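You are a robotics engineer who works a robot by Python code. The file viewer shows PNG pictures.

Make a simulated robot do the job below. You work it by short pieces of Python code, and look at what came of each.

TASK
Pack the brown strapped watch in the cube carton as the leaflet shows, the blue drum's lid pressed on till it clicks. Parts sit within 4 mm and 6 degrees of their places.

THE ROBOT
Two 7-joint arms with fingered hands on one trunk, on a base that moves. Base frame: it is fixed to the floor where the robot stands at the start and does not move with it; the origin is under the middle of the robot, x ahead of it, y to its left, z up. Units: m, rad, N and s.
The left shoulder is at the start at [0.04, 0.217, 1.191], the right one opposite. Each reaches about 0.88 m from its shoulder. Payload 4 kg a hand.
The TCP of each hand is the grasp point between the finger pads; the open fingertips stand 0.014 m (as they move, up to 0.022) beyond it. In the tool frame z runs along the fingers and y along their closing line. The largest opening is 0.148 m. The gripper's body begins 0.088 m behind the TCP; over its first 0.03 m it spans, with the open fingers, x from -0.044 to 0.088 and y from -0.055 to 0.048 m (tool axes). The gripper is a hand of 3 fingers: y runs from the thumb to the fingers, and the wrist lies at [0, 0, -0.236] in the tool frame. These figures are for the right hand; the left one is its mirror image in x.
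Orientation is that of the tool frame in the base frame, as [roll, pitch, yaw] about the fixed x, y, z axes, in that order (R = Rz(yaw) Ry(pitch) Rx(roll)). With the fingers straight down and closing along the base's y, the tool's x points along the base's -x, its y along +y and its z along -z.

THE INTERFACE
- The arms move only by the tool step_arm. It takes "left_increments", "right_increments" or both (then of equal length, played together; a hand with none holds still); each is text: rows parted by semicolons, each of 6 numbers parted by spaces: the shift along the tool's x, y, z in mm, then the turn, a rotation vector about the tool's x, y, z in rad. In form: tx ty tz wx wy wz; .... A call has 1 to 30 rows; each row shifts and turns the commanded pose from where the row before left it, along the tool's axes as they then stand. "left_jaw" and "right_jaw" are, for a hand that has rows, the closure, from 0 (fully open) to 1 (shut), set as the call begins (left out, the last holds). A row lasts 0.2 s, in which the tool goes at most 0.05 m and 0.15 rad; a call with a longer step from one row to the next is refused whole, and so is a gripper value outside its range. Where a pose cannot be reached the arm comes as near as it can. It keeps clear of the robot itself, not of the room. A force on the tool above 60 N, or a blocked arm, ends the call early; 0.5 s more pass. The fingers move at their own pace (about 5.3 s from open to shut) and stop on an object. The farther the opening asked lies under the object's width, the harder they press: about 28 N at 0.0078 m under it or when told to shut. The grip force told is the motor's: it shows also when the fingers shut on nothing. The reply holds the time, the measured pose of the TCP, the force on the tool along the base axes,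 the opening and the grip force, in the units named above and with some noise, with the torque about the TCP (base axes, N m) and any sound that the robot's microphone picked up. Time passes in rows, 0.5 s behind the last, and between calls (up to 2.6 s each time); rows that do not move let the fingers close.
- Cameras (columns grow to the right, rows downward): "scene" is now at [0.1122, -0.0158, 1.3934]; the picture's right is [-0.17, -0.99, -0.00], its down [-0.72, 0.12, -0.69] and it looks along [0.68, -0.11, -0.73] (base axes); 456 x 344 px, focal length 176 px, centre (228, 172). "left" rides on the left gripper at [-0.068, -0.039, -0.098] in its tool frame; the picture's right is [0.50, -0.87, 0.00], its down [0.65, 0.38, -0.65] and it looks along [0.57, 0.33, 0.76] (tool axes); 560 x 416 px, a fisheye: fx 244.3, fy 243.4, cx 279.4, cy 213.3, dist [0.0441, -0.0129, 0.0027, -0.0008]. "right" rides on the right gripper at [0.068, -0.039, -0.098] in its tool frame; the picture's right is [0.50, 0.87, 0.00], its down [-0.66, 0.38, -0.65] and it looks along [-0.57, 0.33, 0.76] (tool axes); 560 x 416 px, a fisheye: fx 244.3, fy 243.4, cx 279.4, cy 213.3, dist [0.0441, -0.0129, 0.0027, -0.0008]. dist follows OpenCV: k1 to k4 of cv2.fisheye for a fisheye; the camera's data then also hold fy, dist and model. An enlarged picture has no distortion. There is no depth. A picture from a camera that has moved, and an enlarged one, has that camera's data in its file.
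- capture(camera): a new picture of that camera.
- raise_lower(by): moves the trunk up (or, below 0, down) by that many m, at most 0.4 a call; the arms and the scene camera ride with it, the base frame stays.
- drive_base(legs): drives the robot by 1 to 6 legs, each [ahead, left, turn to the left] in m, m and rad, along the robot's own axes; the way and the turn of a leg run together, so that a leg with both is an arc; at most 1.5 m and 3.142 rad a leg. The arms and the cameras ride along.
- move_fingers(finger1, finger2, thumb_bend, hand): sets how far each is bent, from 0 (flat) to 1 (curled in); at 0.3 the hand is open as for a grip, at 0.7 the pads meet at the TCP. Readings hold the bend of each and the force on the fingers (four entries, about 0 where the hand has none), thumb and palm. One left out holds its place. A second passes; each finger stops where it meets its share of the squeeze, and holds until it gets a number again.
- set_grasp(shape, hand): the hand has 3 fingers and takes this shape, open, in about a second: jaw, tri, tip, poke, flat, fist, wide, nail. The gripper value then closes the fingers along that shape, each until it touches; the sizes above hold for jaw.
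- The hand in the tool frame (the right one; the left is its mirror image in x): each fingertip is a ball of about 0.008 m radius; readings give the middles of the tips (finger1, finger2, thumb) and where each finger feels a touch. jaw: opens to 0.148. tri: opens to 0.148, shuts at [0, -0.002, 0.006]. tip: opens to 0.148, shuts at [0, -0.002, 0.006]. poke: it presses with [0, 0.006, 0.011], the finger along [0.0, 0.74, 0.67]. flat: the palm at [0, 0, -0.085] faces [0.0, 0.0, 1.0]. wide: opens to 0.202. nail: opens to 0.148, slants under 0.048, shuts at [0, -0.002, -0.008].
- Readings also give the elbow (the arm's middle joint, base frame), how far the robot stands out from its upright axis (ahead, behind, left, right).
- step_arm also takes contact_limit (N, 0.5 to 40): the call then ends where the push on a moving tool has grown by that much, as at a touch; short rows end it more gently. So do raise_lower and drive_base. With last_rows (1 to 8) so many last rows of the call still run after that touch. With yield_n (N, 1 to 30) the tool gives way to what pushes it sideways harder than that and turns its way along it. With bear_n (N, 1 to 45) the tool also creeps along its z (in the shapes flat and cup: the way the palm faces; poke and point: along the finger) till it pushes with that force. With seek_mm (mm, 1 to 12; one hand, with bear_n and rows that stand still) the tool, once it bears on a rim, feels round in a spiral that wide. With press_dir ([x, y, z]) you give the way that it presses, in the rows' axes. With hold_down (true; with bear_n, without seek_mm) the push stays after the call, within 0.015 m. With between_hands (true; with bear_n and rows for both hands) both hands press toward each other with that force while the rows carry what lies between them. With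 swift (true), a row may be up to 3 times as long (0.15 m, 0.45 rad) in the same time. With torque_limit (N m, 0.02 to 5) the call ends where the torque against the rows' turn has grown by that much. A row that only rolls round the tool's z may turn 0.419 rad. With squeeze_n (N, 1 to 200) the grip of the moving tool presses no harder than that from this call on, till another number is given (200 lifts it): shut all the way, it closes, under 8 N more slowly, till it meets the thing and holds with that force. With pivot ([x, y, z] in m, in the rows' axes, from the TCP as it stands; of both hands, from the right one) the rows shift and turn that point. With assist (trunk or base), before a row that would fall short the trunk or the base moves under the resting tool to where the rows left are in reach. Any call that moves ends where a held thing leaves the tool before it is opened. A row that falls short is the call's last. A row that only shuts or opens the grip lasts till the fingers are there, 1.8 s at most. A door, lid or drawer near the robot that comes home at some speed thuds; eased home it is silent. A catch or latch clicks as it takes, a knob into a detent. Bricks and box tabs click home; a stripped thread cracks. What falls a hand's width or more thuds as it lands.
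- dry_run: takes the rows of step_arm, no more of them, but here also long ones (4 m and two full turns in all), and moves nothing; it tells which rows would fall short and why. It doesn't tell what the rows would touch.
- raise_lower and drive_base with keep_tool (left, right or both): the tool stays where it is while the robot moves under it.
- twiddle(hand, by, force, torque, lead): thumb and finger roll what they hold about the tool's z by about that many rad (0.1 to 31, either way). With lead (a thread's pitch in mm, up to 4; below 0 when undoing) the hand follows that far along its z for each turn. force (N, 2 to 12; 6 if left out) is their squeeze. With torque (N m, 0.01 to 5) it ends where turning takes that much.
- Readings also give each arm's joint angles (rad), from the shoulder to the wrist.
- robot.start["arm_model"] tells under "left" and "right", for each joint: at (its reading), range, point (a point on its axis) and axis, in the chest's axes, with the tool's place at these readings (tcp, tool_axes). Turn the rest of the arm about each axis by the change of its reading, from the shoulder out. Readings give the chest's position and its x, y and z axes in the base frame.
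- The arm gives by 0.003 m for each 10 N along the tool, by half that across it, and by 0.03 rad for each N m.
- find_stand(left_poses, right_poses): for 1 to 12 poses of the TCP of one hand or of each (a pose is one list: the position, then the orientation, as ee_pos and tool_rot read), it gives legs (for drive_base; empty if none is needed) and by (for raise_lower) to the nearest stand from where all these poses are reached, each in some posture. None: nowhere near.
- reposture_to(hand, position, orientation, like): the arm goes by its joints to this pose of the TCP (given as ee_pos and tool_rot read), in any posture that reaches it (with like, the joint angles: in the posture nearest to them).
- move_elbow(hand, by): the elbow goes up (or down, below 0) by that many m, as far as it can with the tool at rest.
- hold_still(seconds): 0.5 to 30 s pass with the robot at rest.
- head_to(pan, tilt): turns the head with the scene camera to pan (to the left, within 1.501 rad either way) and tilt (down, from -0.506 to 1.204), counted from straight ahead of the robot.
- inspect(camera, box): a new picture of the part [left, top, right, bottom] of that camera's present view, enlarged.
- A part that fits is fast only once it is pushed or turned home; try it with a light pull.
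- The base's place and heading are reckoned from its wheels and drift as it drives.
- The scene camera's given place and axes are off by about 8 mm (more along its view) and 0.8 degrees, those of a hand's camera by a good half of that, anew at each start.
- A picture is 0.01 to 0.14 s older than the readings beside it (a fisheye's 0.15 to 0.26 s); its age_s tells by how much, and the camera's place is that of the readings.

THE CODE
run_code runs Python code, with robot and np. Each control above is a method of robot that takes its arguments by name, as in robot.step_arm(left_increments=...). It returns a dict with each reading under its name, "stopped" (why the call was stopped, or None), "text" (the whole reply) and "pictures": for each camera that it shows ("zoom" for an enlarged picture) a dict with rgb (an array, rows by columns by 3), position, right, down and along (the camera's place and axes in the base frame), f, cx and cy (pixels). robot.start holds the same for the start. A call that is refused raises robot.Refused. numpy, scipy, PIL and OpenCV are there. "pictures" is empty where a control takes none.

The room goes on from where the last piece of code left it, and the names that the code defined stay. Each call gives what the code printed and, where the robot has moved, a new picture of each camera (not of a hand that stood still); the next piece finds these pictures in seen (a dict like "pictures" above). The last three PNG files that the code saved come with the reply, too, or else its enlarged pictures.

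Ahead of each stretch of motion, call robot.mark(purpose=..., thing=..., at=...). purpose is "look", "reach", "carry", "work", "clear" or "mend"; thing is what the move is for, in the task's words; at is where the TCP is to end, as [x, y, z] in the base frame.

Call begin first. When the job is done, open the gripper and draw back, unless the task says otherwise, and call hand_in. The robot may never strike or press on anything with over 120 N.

Request:
begin()

```text
The code runs in /workdir/runs/start0.
clock: 0.0
left_ee_pos: [0.5499, 0.1452, 1.2335]
left_tool_rot: [3.14, 0.0, -3.141]
left_contact_force: [0.6, 0.4, -0.3]
left_moment: [-0.01, 0.0, 0.02]
left_width: 0.148
left_grip_force: 0.2
left_shape: jaw
left_bend: [0.3, 0.3, 0.3]
left_finger forces: [0.0, 0.0, 0.0, 0.0, 0.0, 0.0]
left_fingertips: [[-0.0712, 0.0414, 0.0059], [0.0706, 0.0413, 0.0063], [-0.0005, -0.0815, 0.0059]]
left_joint angles: [2.222, 0.326, -1.883, 1.093, -1.787, 2.229, -1.634]
left_elbow: [0.3277, 0.3016, 1.3982]
right_ee_pos: [0.3658, -0.2664, 1.1642]
right_tool_rot: [3.14, -0.001, -3.141]
right_contact_force: [-0.1, 0.1, 0.1]
right_moment: [0.01, 0.0, -0.05]
right_width: 0.1477
right_grip_force: 0.0
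right_shape: jaw
right_bend: [0.3, 0.3, 0.3]
right_finger forces: [0.0, 0.1, 0.0, 0.0, 0.0, 0.0]
right_fingertips: [[0.0709, 0.041, 0.0055], [-0.0712, 0.0415, 0.0063], [0.0002, -0.0817, 0.0063]]
right_joint angles: [1.96, 0.953, -1.314, 2.073, -2.073, 2.525, 1.812]
right_elbow: [0.2537, -0.4969, 1.2851]
trunk travel left (down, up): [-0.361, 0.145]
robot x, y, heading: [0.0019, 0.0034, -0.001]
stands out: [0.645, 0.276, 0.383, 0.569]
chest position: [0.0055, -0.0007, 1.1902]
chest axes: [[1.0, 0.0, -0.0044], [0.0, 1.0, 0.0009], [0.0044, -0.0009, 1.0]]
head pan, tilt: [-0.168, 0.81]
at 0 s; pictures: scene, right, left
```

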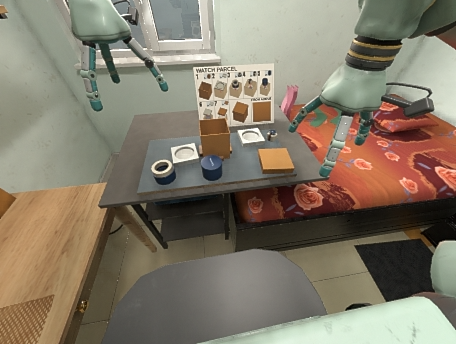

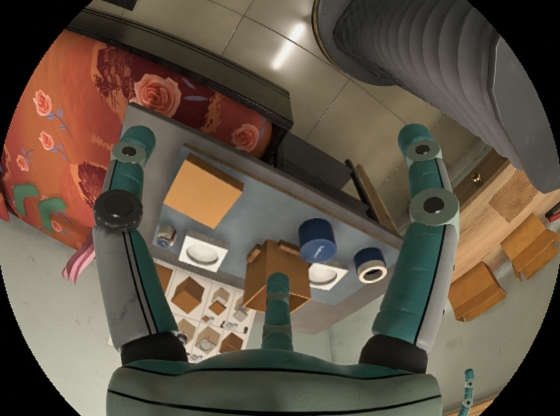

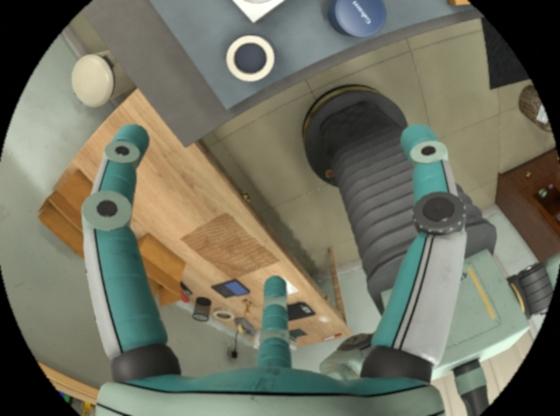

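```python
from PIL import Image
import cv2, json
print(robot.start.keys())
for k,v in robot.start['pictures'].items():
    print(k,{a:(b if a!='rgb' else b.shape) for a,b in v.items()})
r=robot.inspect(camera='scene',box=[188,58,282,129]); Z1=r['pictures']['zoom']
print({a:(b if a!='rgb' else b.shape) for a,b in Z1.items()})
Image.fromarray(Z1['rgb']).save('leaf.png')
r=robot.inspect(camera='scene',box=[135,100,305,200]); Z2=r['pictures']['zoom']
Image.fromarray(Z2['rgb']).save('table.png')
print(r['text'])
print(robot.start['arm_model'])
```

```text
dict_keys(['stopped', 'text', 'clock', 'left_ee_pos', 'left_tool_rot', 'left_contact_force', 'left_moment', 'left_width', 'left_grip_force', 'left_shape', 'left_bend', 'left_finger forces', 'left_fingertips', 'left_joint angles', 'left_elbow', 'right_ee_pos', 'right_tool_rot', 'right_contact_force', 'right_moment', 'right_width', 'right_grip_force', 'right_shape', 'right_bend', 'right_finger forces', 'right_fingertips', 'right_joint angles', 'right_elbow', 'trunk travel left (down, up)', 'robot x, y, heading', 'stands out', 'chest position', 'chest axes', 'head pan, tilt', 'pictures', 'arm_model'])
scene {'position': array([ 0.1122, -0.0158,  1.3934]), 'right': array([-1.676e-01, -9.859e-01, -1.000e-04]), 'down': array([-0.717 ,  0.122 , -0.6863]), 'along': array([ 0.6766, -0.1149, -0.7273]), 'f': 175.8, 'cx': 228.0, 'cy': 172.0, 'age_s': 0.036, 'rgb': (344, 456, 3)}
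right {'position': array([ 0.2993, -0.3067,  1.2614]), 'right': array([-0.4976,  0.8674,  0.0024]), 'down': array([0.6574, 0.3752, 0.6534]), 'along': array([ 0.5659,  0.3267, -0.757 ]), 'f': 244.3, 'cx': 279.4, 'cy': 213.3, 'fy': 243.4, 'dist': array([ 0.0441, -0.0129,  0.0027, -0.0008]), 'model': 'fisheye', 'age_s': 0.249, 'rgb': (416, 560, 3)}
left {'position': array([0.6172, 0.105 , 1.3325]), 'right': array([-5.015e-01, -8.652e-01, -4.000e-04]), 'down': array([-0.6551,  0.3796,  0.6532]), 'along': array([-0.5649,  0.3279, -0.7572]), 'f': 244.3, 'cx': 279.4, 'cy': 213.3, 'fy': 243.4, 'dist': array([ 0.0441, -0.0129,  0.0027, -0.0008]), 'model': 'fisheye', 'age_s': 0.217, 'rgb': (416, 560, 3)}
{'position': array([ 0.1122, -0.0158,  1.3934]), 'right': array([-1.676e-01, -9.859e-01, -1.000e-04]), 'down': array([-0.717 ,  0.122 , -0.6863]), 'along': array([ 0.6766, -0.1149, -0.7273]), 'f': 851.8, 'cx': 194.1, 'cy': 552.3, 'age_s': 0.036, 'rgb': (344, 456, 3)}
2.68 times; it has an f, cx and cy of its own
{'left': {'at': [2.22111, 0.32603, -1.88286, 1.09258, -1.78652, 2.22844, -1.63398], 'range': [[-1.15192, 2.96706], [-0.40143, 2.56563], [-2.56563, 2.56563], [0.03491, 2.51327], [-2.86234, 2.86234], [-2.86234, 2.86234], [-3.00197, 3.00197]], 'point': [[0.0348, 0.1474, 0.0009], [0.0348, 0.2176, 0.0008], [0.1171, 0.2528, 0.064], [0.3222, 0.3077, 0.2096], [0.4009, 0.2707, 0.2449], [0.5381, 0.1474, 0.2854], [0.5385, 0.1473, 0.2304]], 'axis': [[0.0, -1.0, 0.0009], [-0.6089, 0.0007, 0.7933], [-0.7515, -0.3208, -0.5765], [0.5015, 0.2901, -0.8151], [-0.7265, 0.6528, -0.2146], [-0.0589, 0.8647, 0.4989], [-0.0081, 0.0009, 1.0]], 'slides': [False, False, False, False, False, False, False], 'tcp': [0.54, 0.1472, 0.0498], 'tool_axes': [[-1.0, -0.0003, -0.0081], [-0.0003, 1.0, -0.0009],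 [0.0081, -0.0009, -1.0]]}, 'right': {'at': [1.96053, 0.95347, -1.31353, 2.07258, -2.0731, 2.52514, 1.81235], 'range': [[-1.15192, 2.96706], [-0.40143, 2.56563], [-2.56563, 2.56563], [0.03491, 2.51327], [-2.86234, 2.86234], [-2.86234, 2.86234], [-3.00197, 3.00197]], 'point': [[0.0348, -0.1454, 0.0011], [0.0348, -0.2155, 0.0012], [0.0934, -0.3048, 0.0256], [0.249, -0.4964, 0.0988], [0.2984, -0.4313, 0.1447], [0.3543, -0.2645, 0.2135], [0.3547, -0.2644, 0.1585]], 'axis': [[0.0, -1.0, 0.0009], [0.384, -0.0008, -0.9233], [0.5345, -0.8153, 0.223], [-0.5629, -0.1466, 0.8134], [0.2956, 0.8833, 0.3638], [-0.2033, 0.8409, -0.5016], [0.0071, 0.0, -1.0]], 'slides': [False, False, False, False, False, False, False], 'tcp': [0.356, -0.2644, -0.0222], 'tool_axes': [[-1.0, 0.0004, -0.0071], [0.0004, 1.0, 0.0], [0.0071, 0.0, -1.0]]}}
at 0 s; pictures: leaf.png, table.png
```

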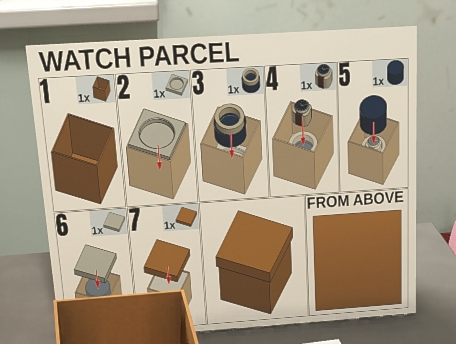

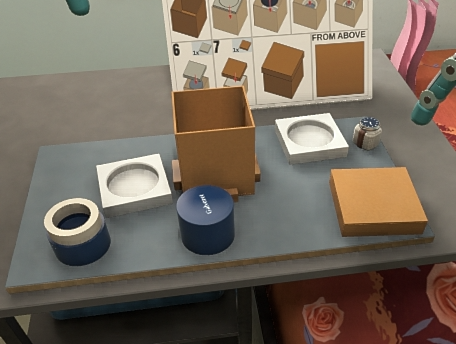

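```python
def zoom(cam,box,name=None,scale=2):
    r=robot.inspect(camera=cam,box=box); Z=r['pictures']['zoom']
    if name:
        im=Image.fromarray(Z['rgb']); im=im.resize((im.width*scale,im.height*scale),Image.LANCZOS); im.save(name)
    return Z
a=zoom('scene',[194,68,240,103],'a.png');b=zoom('scene',[228,68,274,103],'b.png');c=zoom('scene',[196,96,242,131],'c.png')
```

```text
at 0 s; pictures: a.png, b.png, c.png
```

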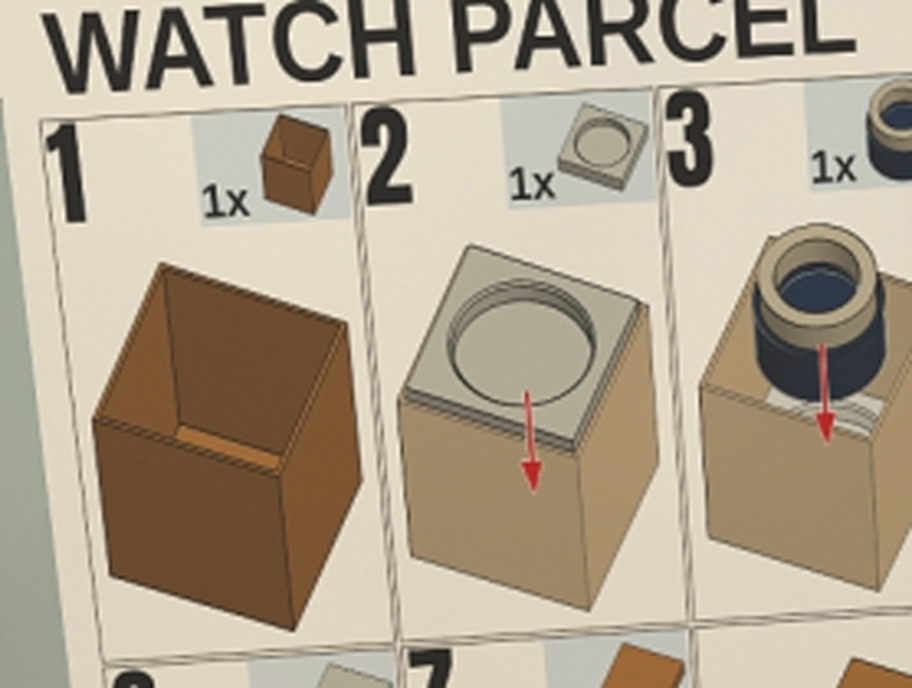

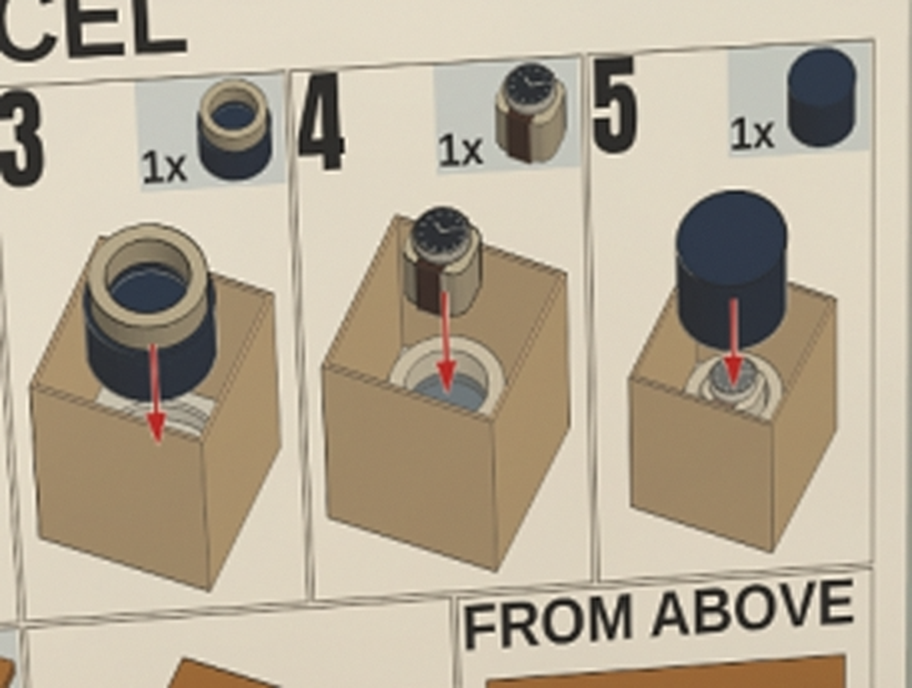

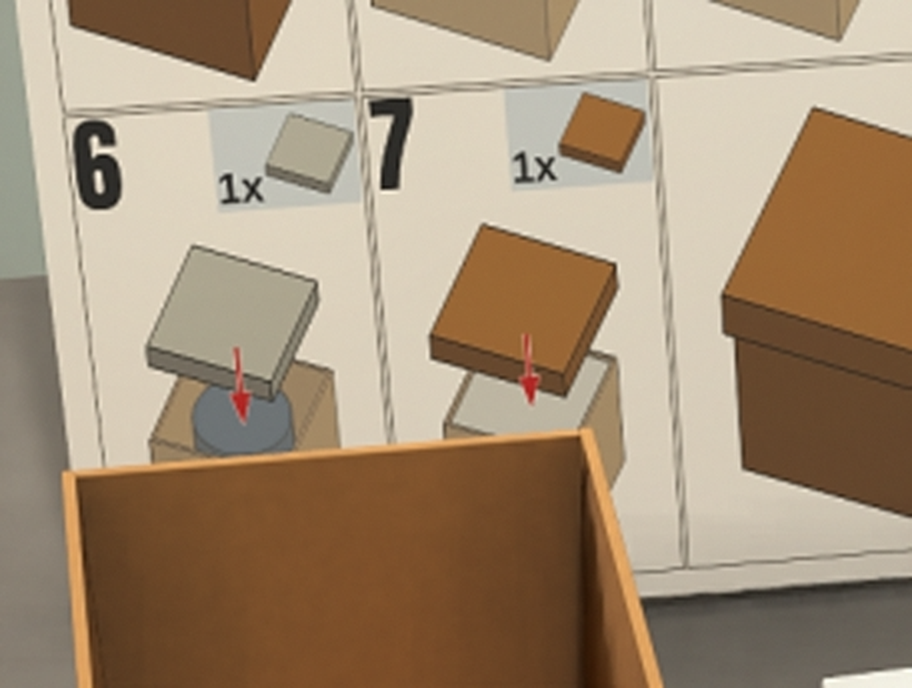

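```python
Za=zoom('scene',[146,138,206,188],'a.png');Zb=zoom('scene',[183,115,250,185],'b.png');Zc=zoom('scene',[234,122,300,178],'c.png')
for Z in (Za,Zb,Zc): print({a:(b if a!='rgb' else b.shape) for a,b in Z.items()})
```

```text
{'position': array([ 0.1122, -0.0158,  1.3934]), 'right': array([-1.676e-01, -9.859e-01, -1.000e-04]), 'down': array([-0.717 ,  0.122 , -0.6863]), 'along': array([ 0.6766, -0.1149, -0.7273]), 'f': 1209.6, 'cx': 585.8, 'cy': 233.9, 'age_s': 0.036, 'rgb': (344, 456, 3)}
{'position': array([ 0.1122, -0.0158,  1.3934]), 'right': array([-1.676e-01, -9.859e-01, -1.000e-04]), 'down': array([-0.717 ,  0.122 , -0.6863]), 'along': array([ 0.6766, -0.1149, -0.7273]), 'f': 864.0, 'cx': 284.5, 'cy': 280.1, 'age_s': 0.036, 'rgb': (344, 456, 3)}
{'position': array([ 0.1122, -0.0158,  1.3934]), 'right': array([-1.676e-01, -9.859e-01, -1.000e-04]), 'down': array([-0.717 ,  0.122 , -0.6863]), 'along': array([ 0.6766, -0.1149, -0.7273]), 'f': 1080.0, 'cx': -11.6, 'cy': 307.1, 'age_s': 0.036, 'rgb': (344, 456, 3)}
at 0 s; pictures: a.png, b.png, c.png
```

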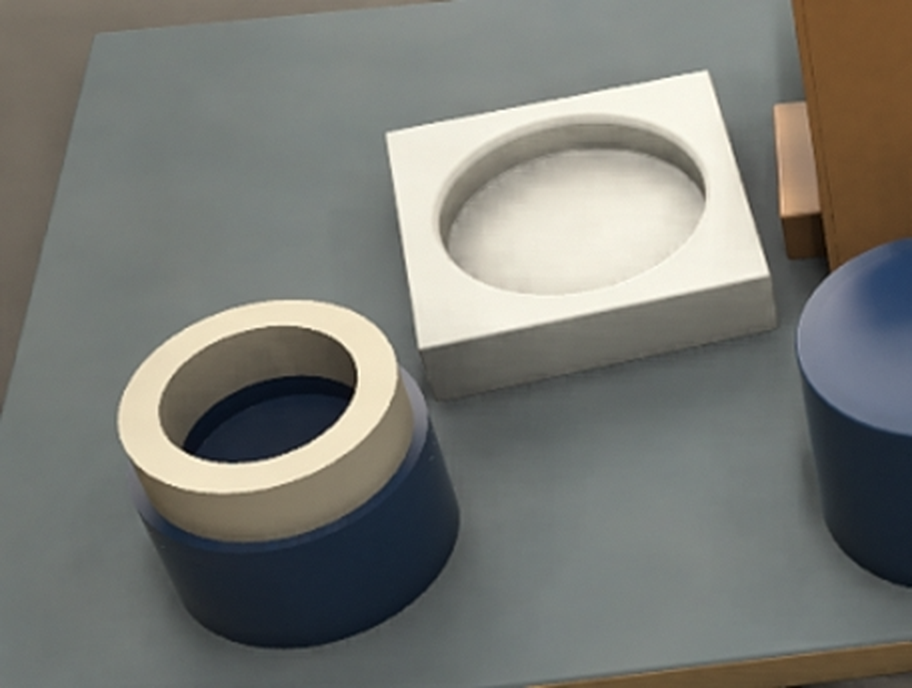

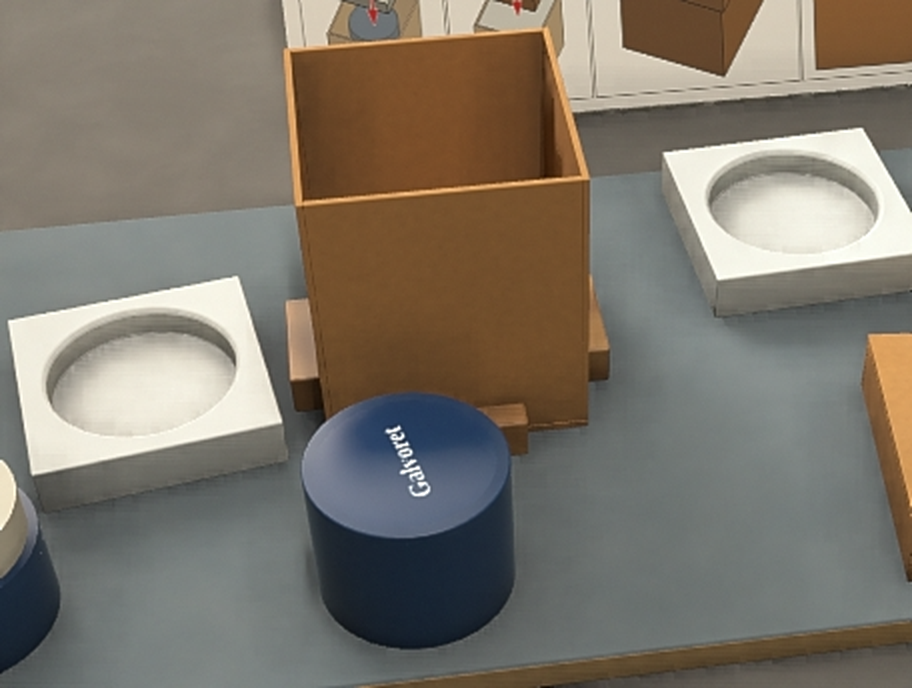

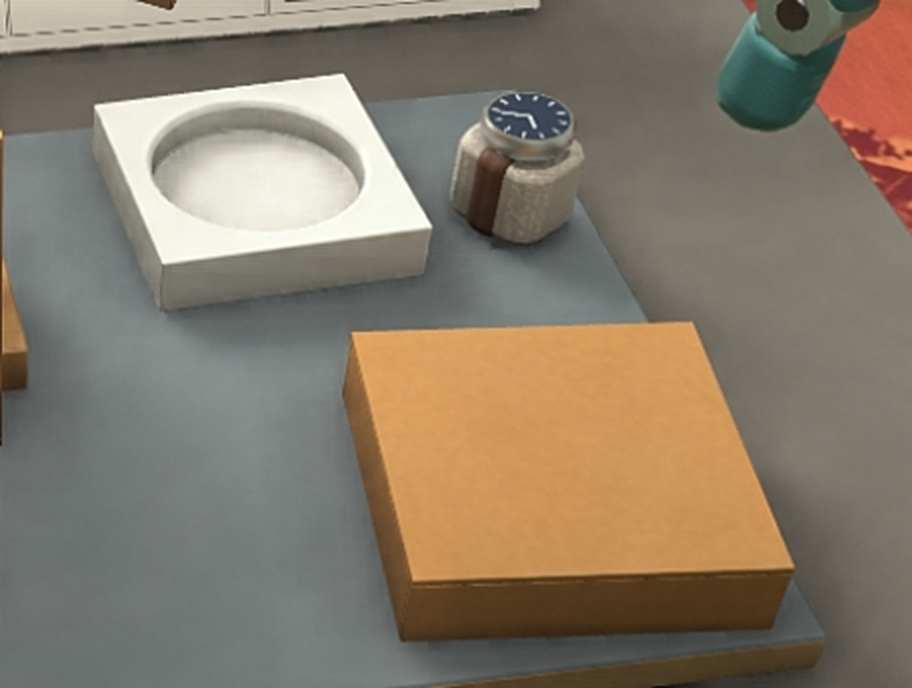

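```python
Ra=zoom('right',[140,145,270,280],'a.png');Rb=zoom('right',[230,200,400,325],'b.png');La=zoom('left',[200,0,400,130],'c.png')
for Z in (Ra,Rb,La): print({a:(b if a!='rgb' else b.shape) for a,b in Z.items()})
```

```text
{'position': array([ 0.2993, -0.3067,  1.2614]), 'right': array([-0.4976,  0.8674,  0.0024]), 'down': array([0.6574, 0.3752, 0.6534]), 'along': array([ 0.5659,  0.3267, -0.757 ]), 'f': 888.1, 'cx': 585.0, 'cy': 283.2, 'age_s': 0.249, 'rgb': (560, 560, 3)}
{'position': array([ 0.2993, -0.3067,  1.2614]), 'right': array([-0.4976,  0.8674,  0.0024]), 'down': array([0.6574, 0.3752, 0.6534]), 'along': array([ 0.5659,  0.3267, -0.757 ]), 'f': 708.9, 'cx': 154.8, 'cy': 112.4, 'age_s': 0.249, 'rgb': (560, 560, 3)}
{'position': array([0.6172, 0.105 , 1.3325]), 'right': array([-5.015e-01, -8.652e-01, -4.000e-04]), 'down': array([-0.6551,  0.3796,  0.6532]), 'along': array([-0.5649,  0.3279, -0.7572]), 'f': 478.9, 'cx': 213.3, 'cy': 672.3, 'age_s': 0.217, 'rgb': (560, 560, 3)}
at 0 s; pictures: a.png, b.png, c.png
```

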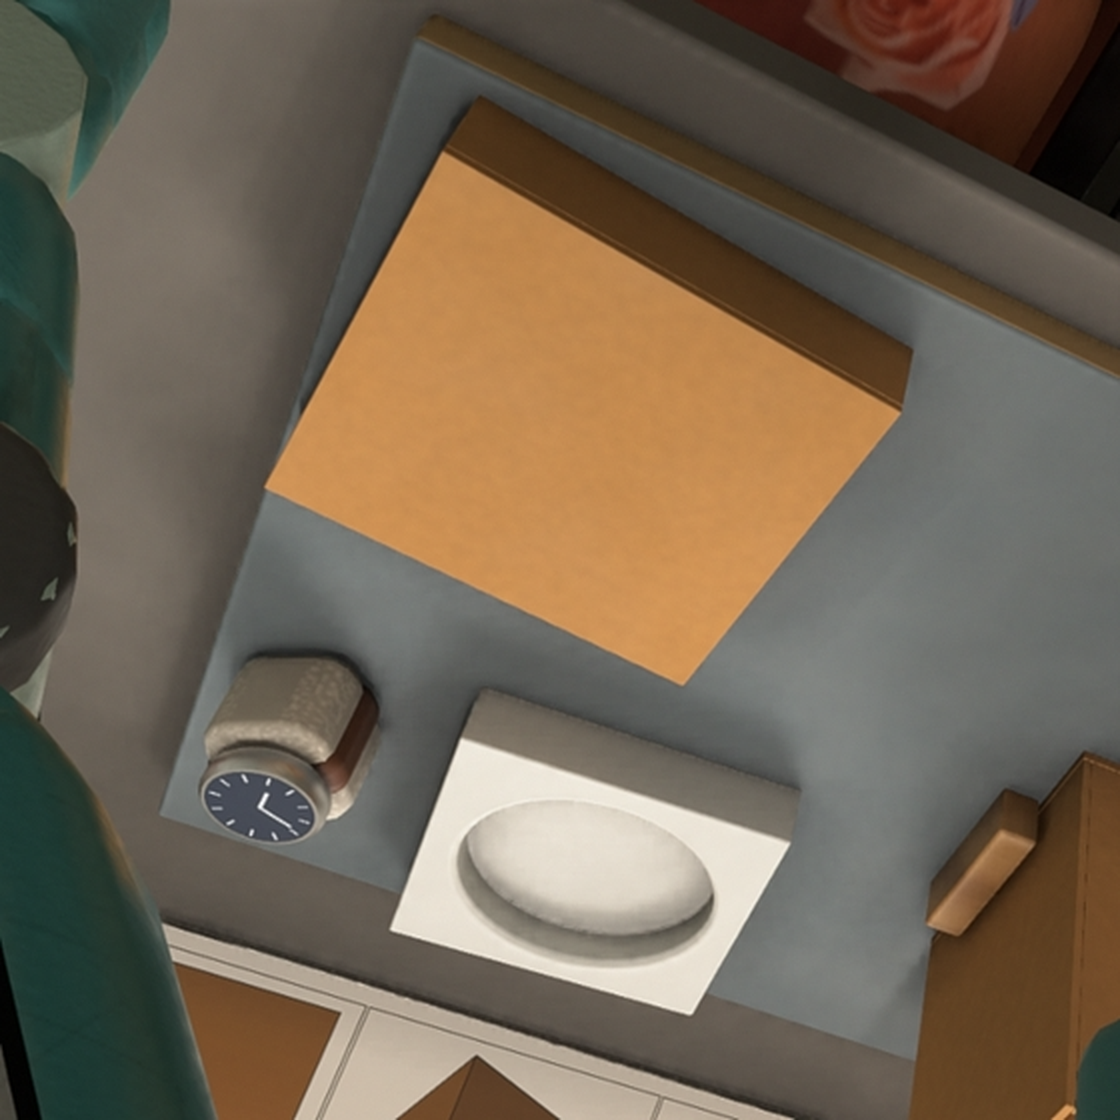

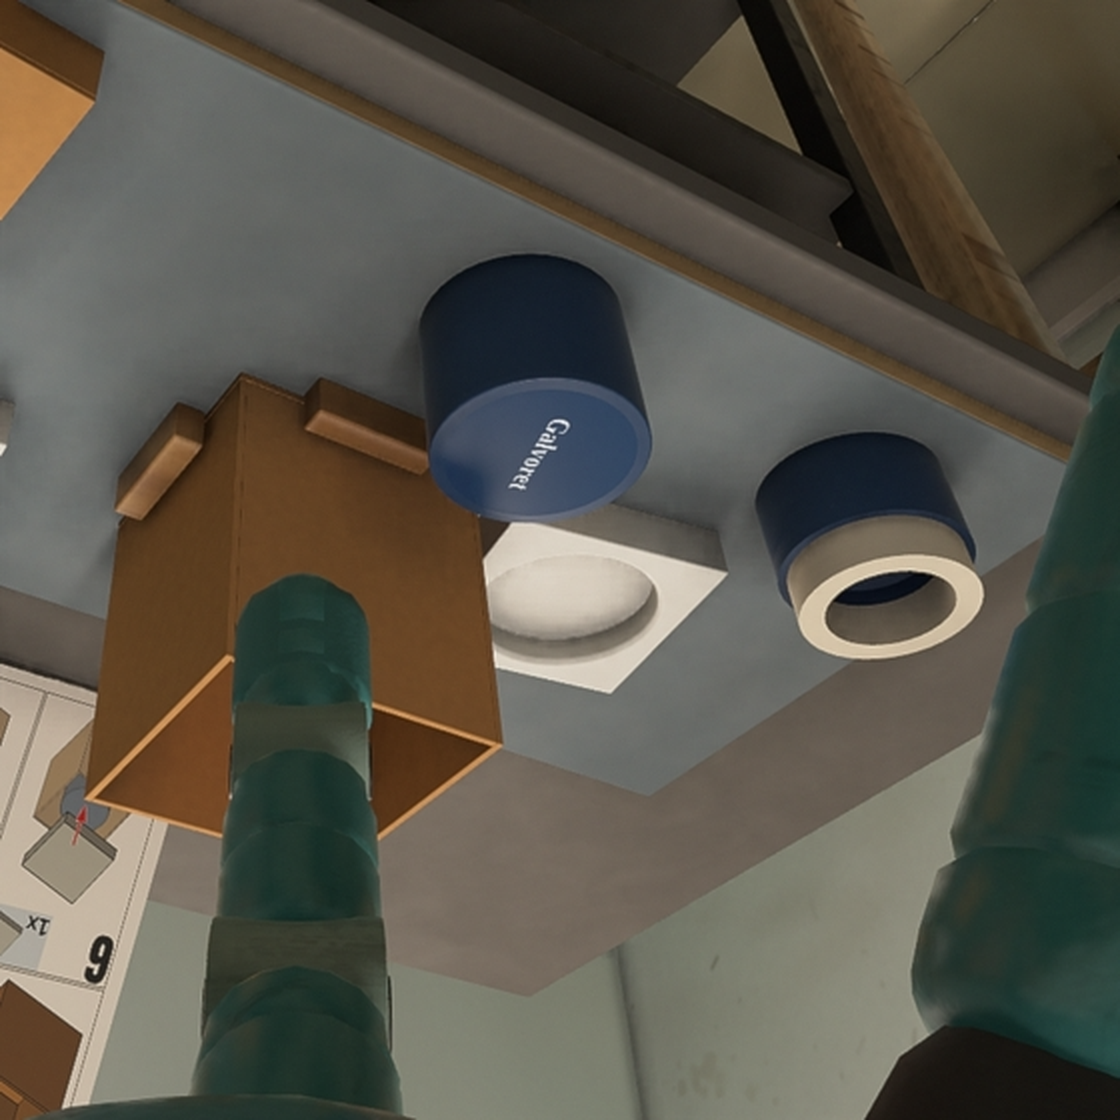

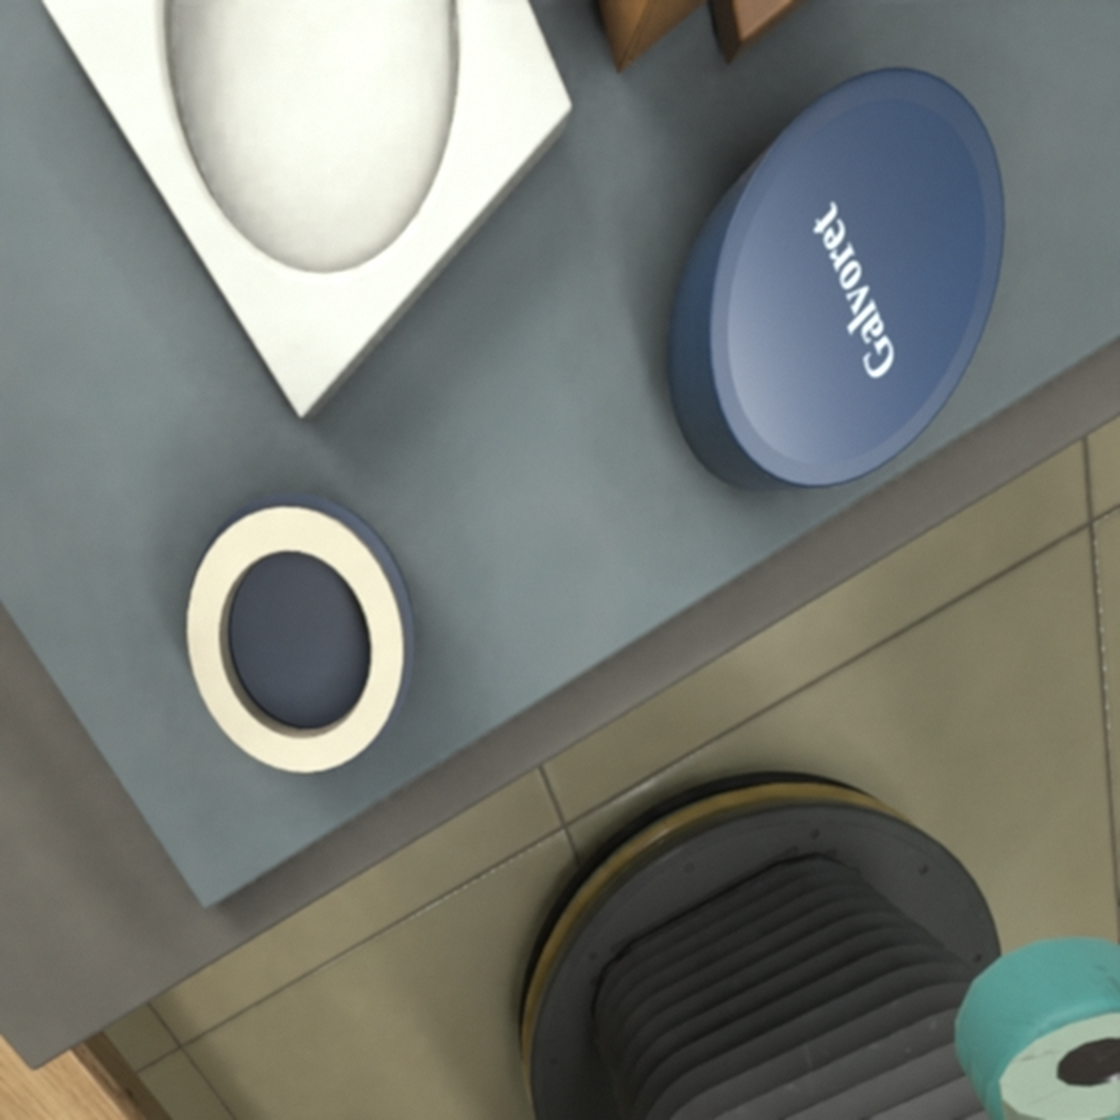

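```python
np.set_printoptions(precision=4,suppress=True,linewidth=160)
from scipy.spatial.transform import Rotation as Rot
from scipy.optimize import least_squares
def camR(P):
    R=np.array([P['right'],P['down'],P['along']]).T
    u,_,vt=np.linalg.svd(R); return u@vt
def ray(P,u,v,s=2):
    u=u/s; v=v/s
    x=(u-P['cx'])/P['f']; y=(v-P['cy'])/P.get('fy',P['f'])
    if P.get('model')=='fisheye':
        rd=np.hypot(x,y); th=rd; k=P['dist']
        for i in range(20):
            th=rd/(1+k[0]*th**2+k[1]*th**4+k[2]*th**6+k[3]*th**8)
        d=np.array([x/rd*np.sin(th),y/rd*np.sin(th),np.cos(th)])
    else: d=np.array([x,y,1.])
    d=camR(P)@d
    return np.array(P['position']),d/np.linalg.norm(d)
def proj(P,X,s=2):
    X=np.atleast_2d(X); c=(X-P['position'])@camR(P)
    if P.get('model')=='fisheye':
        r=np.hypot(c[:,0],c[:,1]); th=np.arctan2(r,c[:,2]);k=P['dist']
        td=th*(1+k[0]*th**2+k[1]*th**4+k[2]*th**6+k[3]*th**8)
        x=c[:,0]/r*td;y=c[:,1]/r*td
    else: x=c[:,0]/c[:,2];y=c[:,1]/c[:,2]
    return np.stack([x*P['f']+P['cx'],y*P.get('fy',P['f'])+P['cy']],1)*s
def tri(obs):
    A=np.zeros((3,3));b=np.zeros(3);rs=[ray(*o) for o in obs]
    for o,d in rs:
        M=np.eye(3)-np.outer(d,d);A+=M;b+=M@o
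    X=np.linalg.solve(A,b)
    return X,[round(1000*np.linalg.norm(np.cross(X-o,d)),1) for o,d in rs]
def onz(P,u,v,z,s=2):
    o,d=ray(P,u,v,s); return o+d*(z-o[2])/d[2]
pts={
'lid_nr_top':[(Zc,794,567),(Ra,445,153)],
'lid_nl_top':[(Zc,413,581),(Ra,901,412)],
'lid_fl_top':[(Zc,352,333),(Ra,683,686)],
'lid_fr_top':[(Zc,693,322),(Ra,265,487)],
'lid_nr_bot':[(Zc,772,627),(Ra,479,95)],
'lid_nl_bot':[(Zc,401,640),(Ra,912,350)],
'f2_fl':[(Zc,94,105),(Ra,692,1014)],
'f2_fr':[(Zc,344,74),(Ra,390,930)],
'f2_nr':[(Zc,432,225),(Ra,460,738)],
'f2_nl':[(Zc,163,264),(Ra,790,843)],
'f2_nl_bot':[(Zc,161,309),(Ra,799,792)],
'f2_nr_bot':[(Zc,424,273),(Ra,483,689)],
'mat_nr':[(Zc,826,639),(Ra,417,37)],
'box_nl':[(Zb,297,205),(Rb,502,745)],
'box_fr':[(Zb,548,29),(Rb,86,798)],
'box_nr':[(Zb,589,180),(Rb,231,654)],
'box_nr_bot':[(Zb,587,425),(Rb,243,373)],
'f1_nl':[(Za,420,349),(Rb,727,572),(La,302,417)],
'f1_fl':[(Za,386,134),(Rb,611,692)],
'f1_nr':[(Za,770,275),(La,572,104)],
'mat_fl':[(Za,95,35),(Rb,652,796)],
}
for k,o in pts.items(): print(k,*tri(o))
```

```text
lid_nr_top [ 0.5409 -0.3512  0.9063] [np.float64(1.1), np.float64(1.1)]
lid_nl_top [ 0.5612 -0.2337  0.8989] [np.float64(1.5), np.float64(1.5)]
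lid_fl_top [ 0.6802 -0.2484  0.9009] [np.float64(2.6), np.float64(2.6)]
lid_fr_top [ 0.6581 -0.3659  0.9075] [np.float64(2.7), np.float64(2.7)]
lid_nr_bot [ 0.541  -0.3518  0.8783] [np.float64(1.0), np.float64(1.0)]
lid_nl_bot [ 0.5613 -0.2339  0.8711] [np.float64(1.5), np.float64(1.5)]
f2_fl [ 0.844  -0.1889  0.8934] [np.float64(4.3), np.float64(4.3)]
f2_fr [ 0.8431 -0.2933  0.8973] [np.float64(4.4), np.float64(4.4)]
f2_nr [ 0.7394 -0.2978  0.8972] [np.float64(3.8), np.float64(3.8)]
f2_nl [ 0.7393 -0.1936  0.8931] [np.float64(3.2), np.float64(3.2)]
f2_nl_bot [ 0.739  -0.1942  0.872 ] [np.float64(3.2), np.float64(3.2)]
f2_nr_bot [ 0.7373 -0.2971  0.8771] [np.float64(3.1), np.float64(3.1)]
mat_nr [ 0.535  -0.3683  0.8763] [np.float64(0.8), np.float64(0.8)]
box_nl [ 0.6834 -0.0056  0.9963] [np.float64(2.7), np.float64(2.7)]
box_fr [ 0.7931 -0.1222  0.9981] [np.float64(3.7), np.float64(3.7)]
box_nr [ 0.6777 -0.1202  0.9981] [np.float64(3.1), np.float64(3.1)]
box_nr_bot [ 0.677  -0.1205  0.8696] [np.float64(2.5), np.float64(2.5)]
f1_nl [0.6646 0.1221 0.887 ] [np.float64(4.8), np.float64(4.0), np.float64(7.5)]
f1_fl [0.7706 0.1339 0.8881] [np.float64(2.8), np.float64(2.8)]
f1_nr [0.6755 0.0186 0.8936] [np.float64(5.7), np.float64(5.7)]
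mat_fl [0.8719 0.2456 0.8676] [np.float64(3.0), np.float64(3.0)]
at 0 s; pictures: none, as the robot has not moved
```

```python
Ha=zoom('scene',[60,10,190,120],'a.png');Hb=zoom('scene',[275,60,440,185],'b.png');Hc=zoom('scene',[90,180,370,300],'c.png')
S0=robot.start['pictures']['scene']
for p in [(235,250),(400,230),(165,249),(225,238)]: print(p,onz(S0,*p,0,s=1))
for p in [(100,205),(320,177)]: print(p,onz(S0,*p,0.86,s=1))
```

```text
(235, 250) [ 0.5873 -0.1509  0.    ]
(400, 230) [ 0.5155 -1.5339  0.    ]
(165, 249) [0.6851 0.3798 0.    ]
(225, 238) [ 0.6926 -0.0898  0.    ]
(100, 205) [0.526  0.3741 0.86  ]
(320, 177) [ 0.5182 -0.4638  0.86  ]
at 0 s; pictures: a.png, b.png, c.png
```

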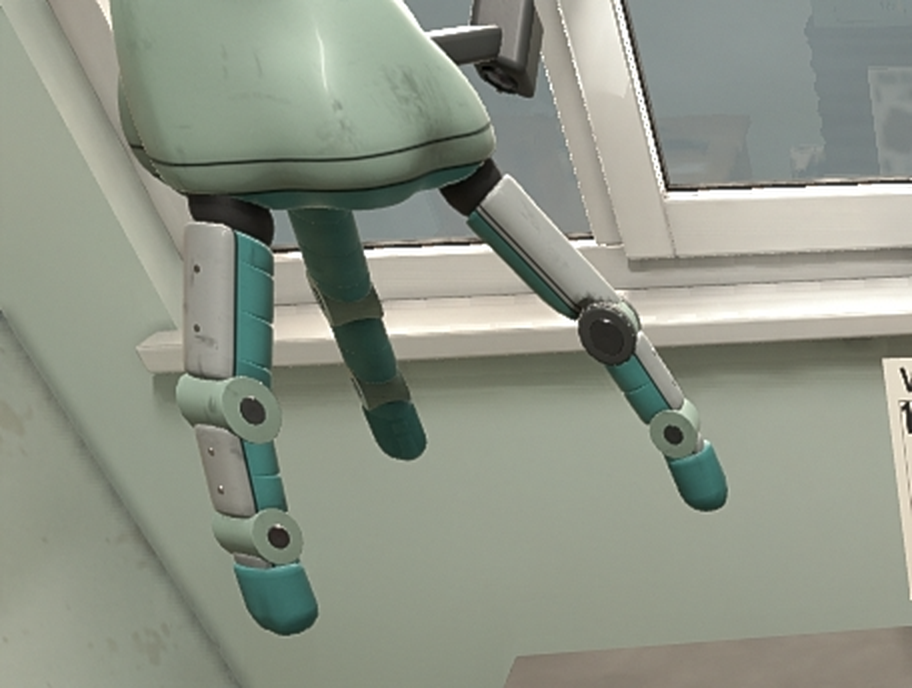

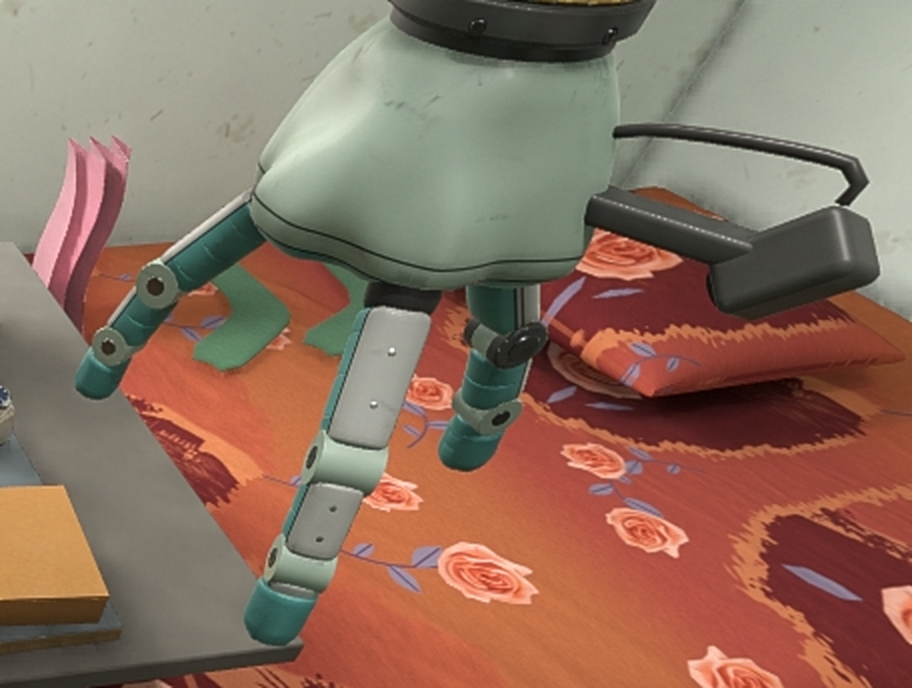

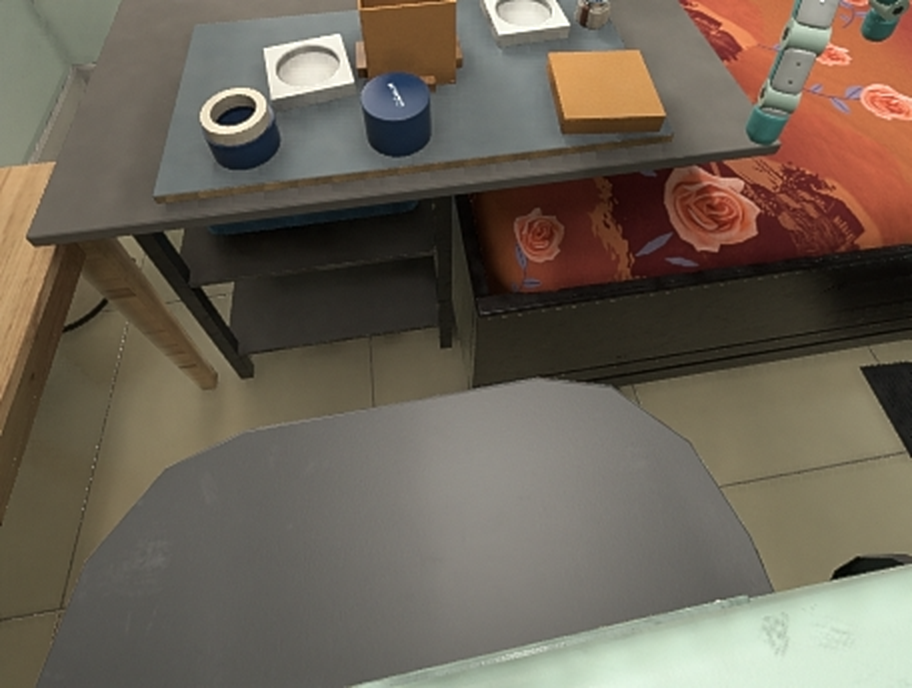

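```python
st=robot.start
def Rof(rpy): return Rot.from_euler('xyz',rpy).as_matrix()
RL=Rof(st['left_tool_rot']);pL=np.array(st['left_ee_pos'])
for p in [(465,180),(608,331),(673,434),(703,488)]:
    o,d=ray(Ha,*p); 
    for xx in (0.55,0.541):
        X=o+d*(xx-o[0])/d[0]; print(p,RL.T@(X-pL),end=' ')
    print()
def down(yaw): # yaw in deg about base z from start orientation
    return Rot.from_euler('z',yaw,degrees=True).as_matrix()@np.diag([-1.,1,-1])
def rpy(R): return list(Rot.from_matrix(R).as_euler('xyz'))
def pose(p,R): return [float(a) for a in list(p)+rpy(R)]
for yl,yr in [(0,0),(-45,45),(-90,90),(-135,0),(45,-45),(180,0)]:
    r=robot.find_stand(left_poses=[pose([0.723,0.076,0.90],down(yl)),pose([0.738,-0.066,0.91],down(yl)),pose([0.738,-0.066,1.09],down(yl)),pose([0.595,0.145,0.93],down(yl)),pose([0.59,-0.04,0.93],down(yl))],
      right_poses=[pose([0.791,-0.243,0.90],down(yr)),pose([0.738,-0.066,0.95],down(yr)),pose([0.738,-0.066,1.09],down(yr)),pose([0.785,-0.345,0.92],down(yr)),pose([0.61,-0.30,0.89],down(yr))])
    print(yl,yr,r['text'])
```

```text
(465, 180) [-0.0001 -0.0404 -0.0911] (465, 180) [ 0.0089 -0.0429 -0.0925] 
(608, 331) [-0.0001 -0.0692 -0.0497] (608, 331) [ 0.0089 -0.0711 -0.052 ] 
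(673, 434) [-0.0001 -0.0813 -0.017 ] (673, 434) [ 0.0089 -0.0829 -0.0199] 
(703, 488) [-0.     -0.0868  0.002 ] (703, 488) [ 0.009  -0.0883 -0.0014] 
0 0 legs: [[0.225, 0.0, 0.0]]
by: 0.0
-45 45 legs: [[0.225, 0.0, 0.0]]
by: 0.0
-90 90 legs: [[0.225, 0.0, 0.0]]
by: 0.0
-135 0 legs: [[0.225, 0.0, 0.0]]
by: 0.0
45 -45 legs: [[0.225, 0.0, 0.0]]
by: 0.0
180 0 legs: [[0.225, 0.0, 0.0]]
by: 0.0
at 0 s; pictures: scene
```

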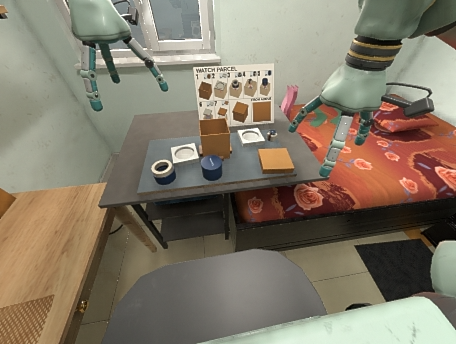

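```python
FT={}
for cam,boxes in (('right',[[105,115,165,175],[390,113,450,173],[250,262,310,322]]),('left',[[98,115,158,175],[395,115,455,175],[245,266,305,326]])):
    FT[cam]=[zoom(cam,b) for b in boxes]
    ims=[]
    Rt=Rof(st[cam+'_tool_rot']);pt=np.array(st[cam+'_ee_pos'])
    tips=np.array(st[cam+'_fingertips'])@Rt.T+pt
    for Z in FT[cam]:
        im=Z['rgb'].copy()
        for t in tips:
            d=t-Z['position'];D=np.linalg.norm(d);d/=D
            a=np.cross(d,[0,0,1.]);a/=np.linalg.norm(a);b=np.cross(d,a)
            c=[t+0.008*(a*np.cos(q)+b*np.sin(q)) for q in np.linspace(0,6.3,80)]
            for u,v in proj(Z,np.array(c),1):
                if 0<=u<560 and 0<=v<560: cv2.circle(im,(int(u),int(v)),1,(255,0,0),-1)
        ims.append(im)
    Image.fromarray(np.hstack(ims)).save(cam+'_tips.png')
```

```text
at 0 s; pictures: right_tips.png, left_tips.png
```

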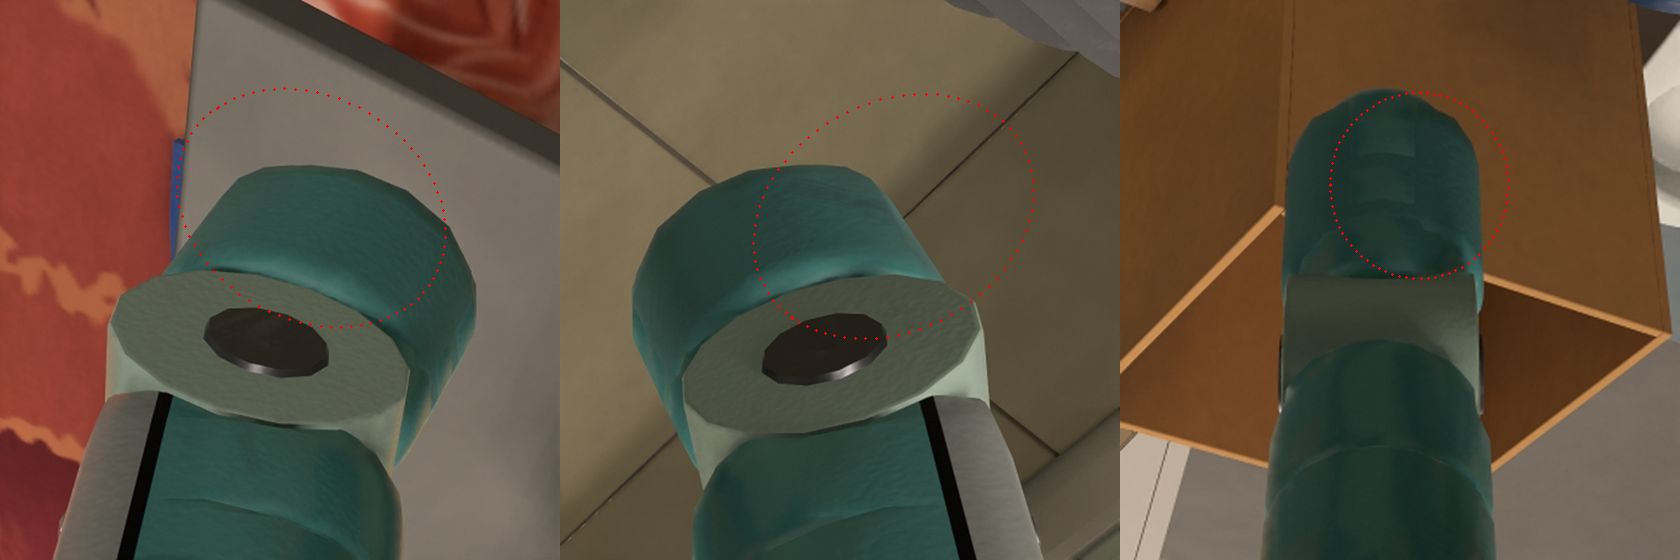

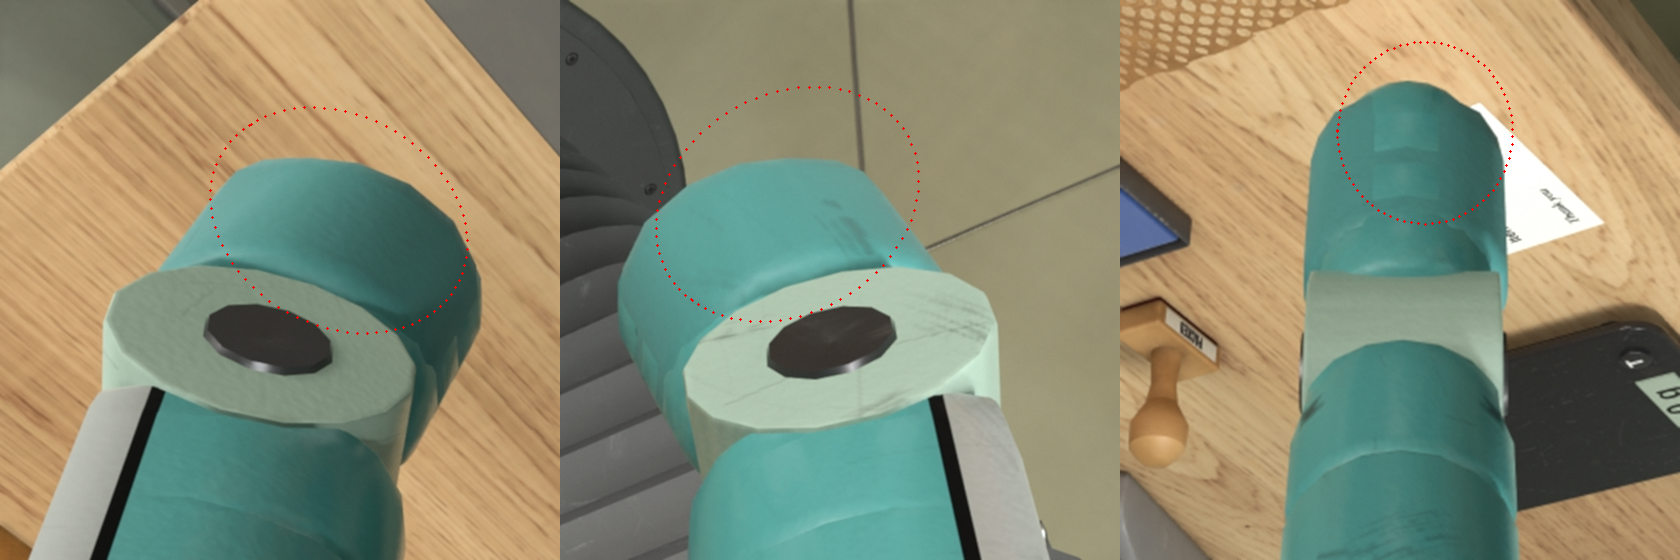

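```python
robot.mark(purpose='reach',thing='foam insert for the cube carton',at=[0.77,0.145,1.233])
r=robot.drive_base(legs=[[0.22,0,0]]); print(r['stopped'])
r=robot.head_to(pan=-0.168,tilt=0.81) if False else r
print(r['text']); last=r
```

```text
None
clock: 2.5
left_ee_pos: [0.7698, 0.1391, 1.2329]
left_tool_rot: [3.138, -0.003, 3.136]
left_contact_force: [-0.3, 0.1, 0.5]
left_moment: [-0.01, -0.02, 0.02]
left_width: 0.148
left_grip_force: 0.1
left_shape: jaw
left_bend: [0.3, 0.3, 0.3]
left_finger forces: [0.0, 0.0, 0.1, 0.1, 0.1, 0.1]
left_fingertips: [[-0.0712, 0.0414, 0.0059], [0.0706, 0.0413, 0.0063], [-0.0005, -0.0815, 0.0059]]
left_joint angles: [2.22, 0.325, -1.885, 1.089, -1.787, 2.231, -1.637]
left_elbow: [0.5461, 0.3011, 1.3999]
right_ee_pos: [0.5824, -0.2704, 1.1622]
right_tool_rot: [3.139, -0.005, 3.133]
right_contact_force: [0.4, 1.0, -0.4]
right_moment: [-0.02, -0.01, 0.01]
right_width: 0.1477
right_grip_force: 0.1
right_shape: jaw
right_bend: [0.3, 0.3, 0.3]
right_finger forces: [0.0, 0.1, 0.1, 0.0, 0.1, 0.0]
right_fingertips: [[0.0709, 0.041, 0.0055], [-0.0712, 0.0415, 0.0063], [0.0002, -0.0817, 0.0063]]
right_joint angles: [1.958, 0.953, -1.314, 2.07, -2.073, 2.524, 1.812]
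right_elbow: [0.4697, -0.5007, 1.2873]
trunk travel left (down, up): [-0.361, 0.145]
robot x, y, heading: [0.2187, -0.0065, -0.004]
stands out: [0.648, 0.276, 0.383, 0.569]
chest position: [0.2227, -0.0038, 1.1901]
chest axes: [[1.0, -0.0061, -0.0056], [0.0061, 1.0, 0.0009], [0.0056, -0.0009, 1.0]]
head pan, tilt: [-0.168, 0.81]
at 2 s; pictures: scene, right, left
```

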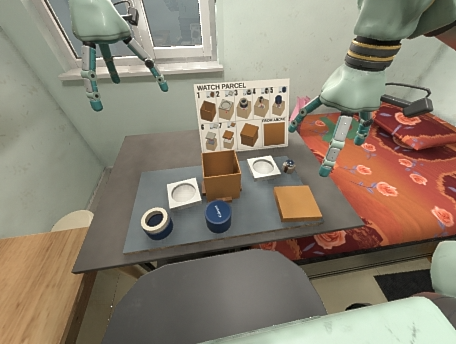

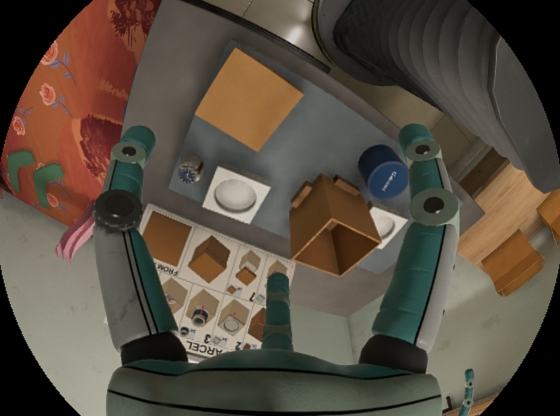

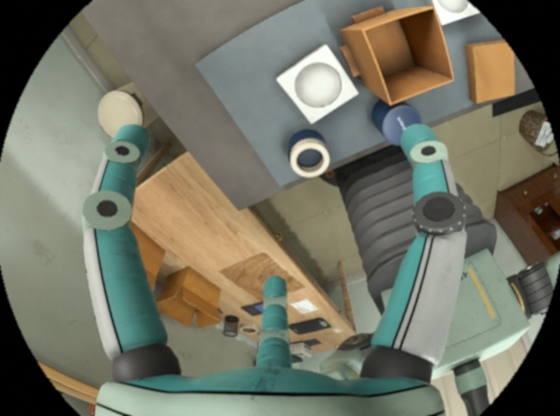

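```python
V={}
V['s1']=zoom('scene',[132,172,222,242],'a.png');V['s2']=zoom('scene',[180,145,262,207],'b.png');V['s3']=zoom('scene',[240,150,332,226],'c.png')
V['s4']=zoom('scene',[194,195,246,236]);V['s5']=zoom('scene',[116,140,336,260])
print(V['s1']['position'],V['s1']['along'])
```

```text
[ 0.33   -0.0187  1.3932] [ 0.675  -0.119  -0.7281]
at 2 s; pictures: a.png, b.png, c.png
```

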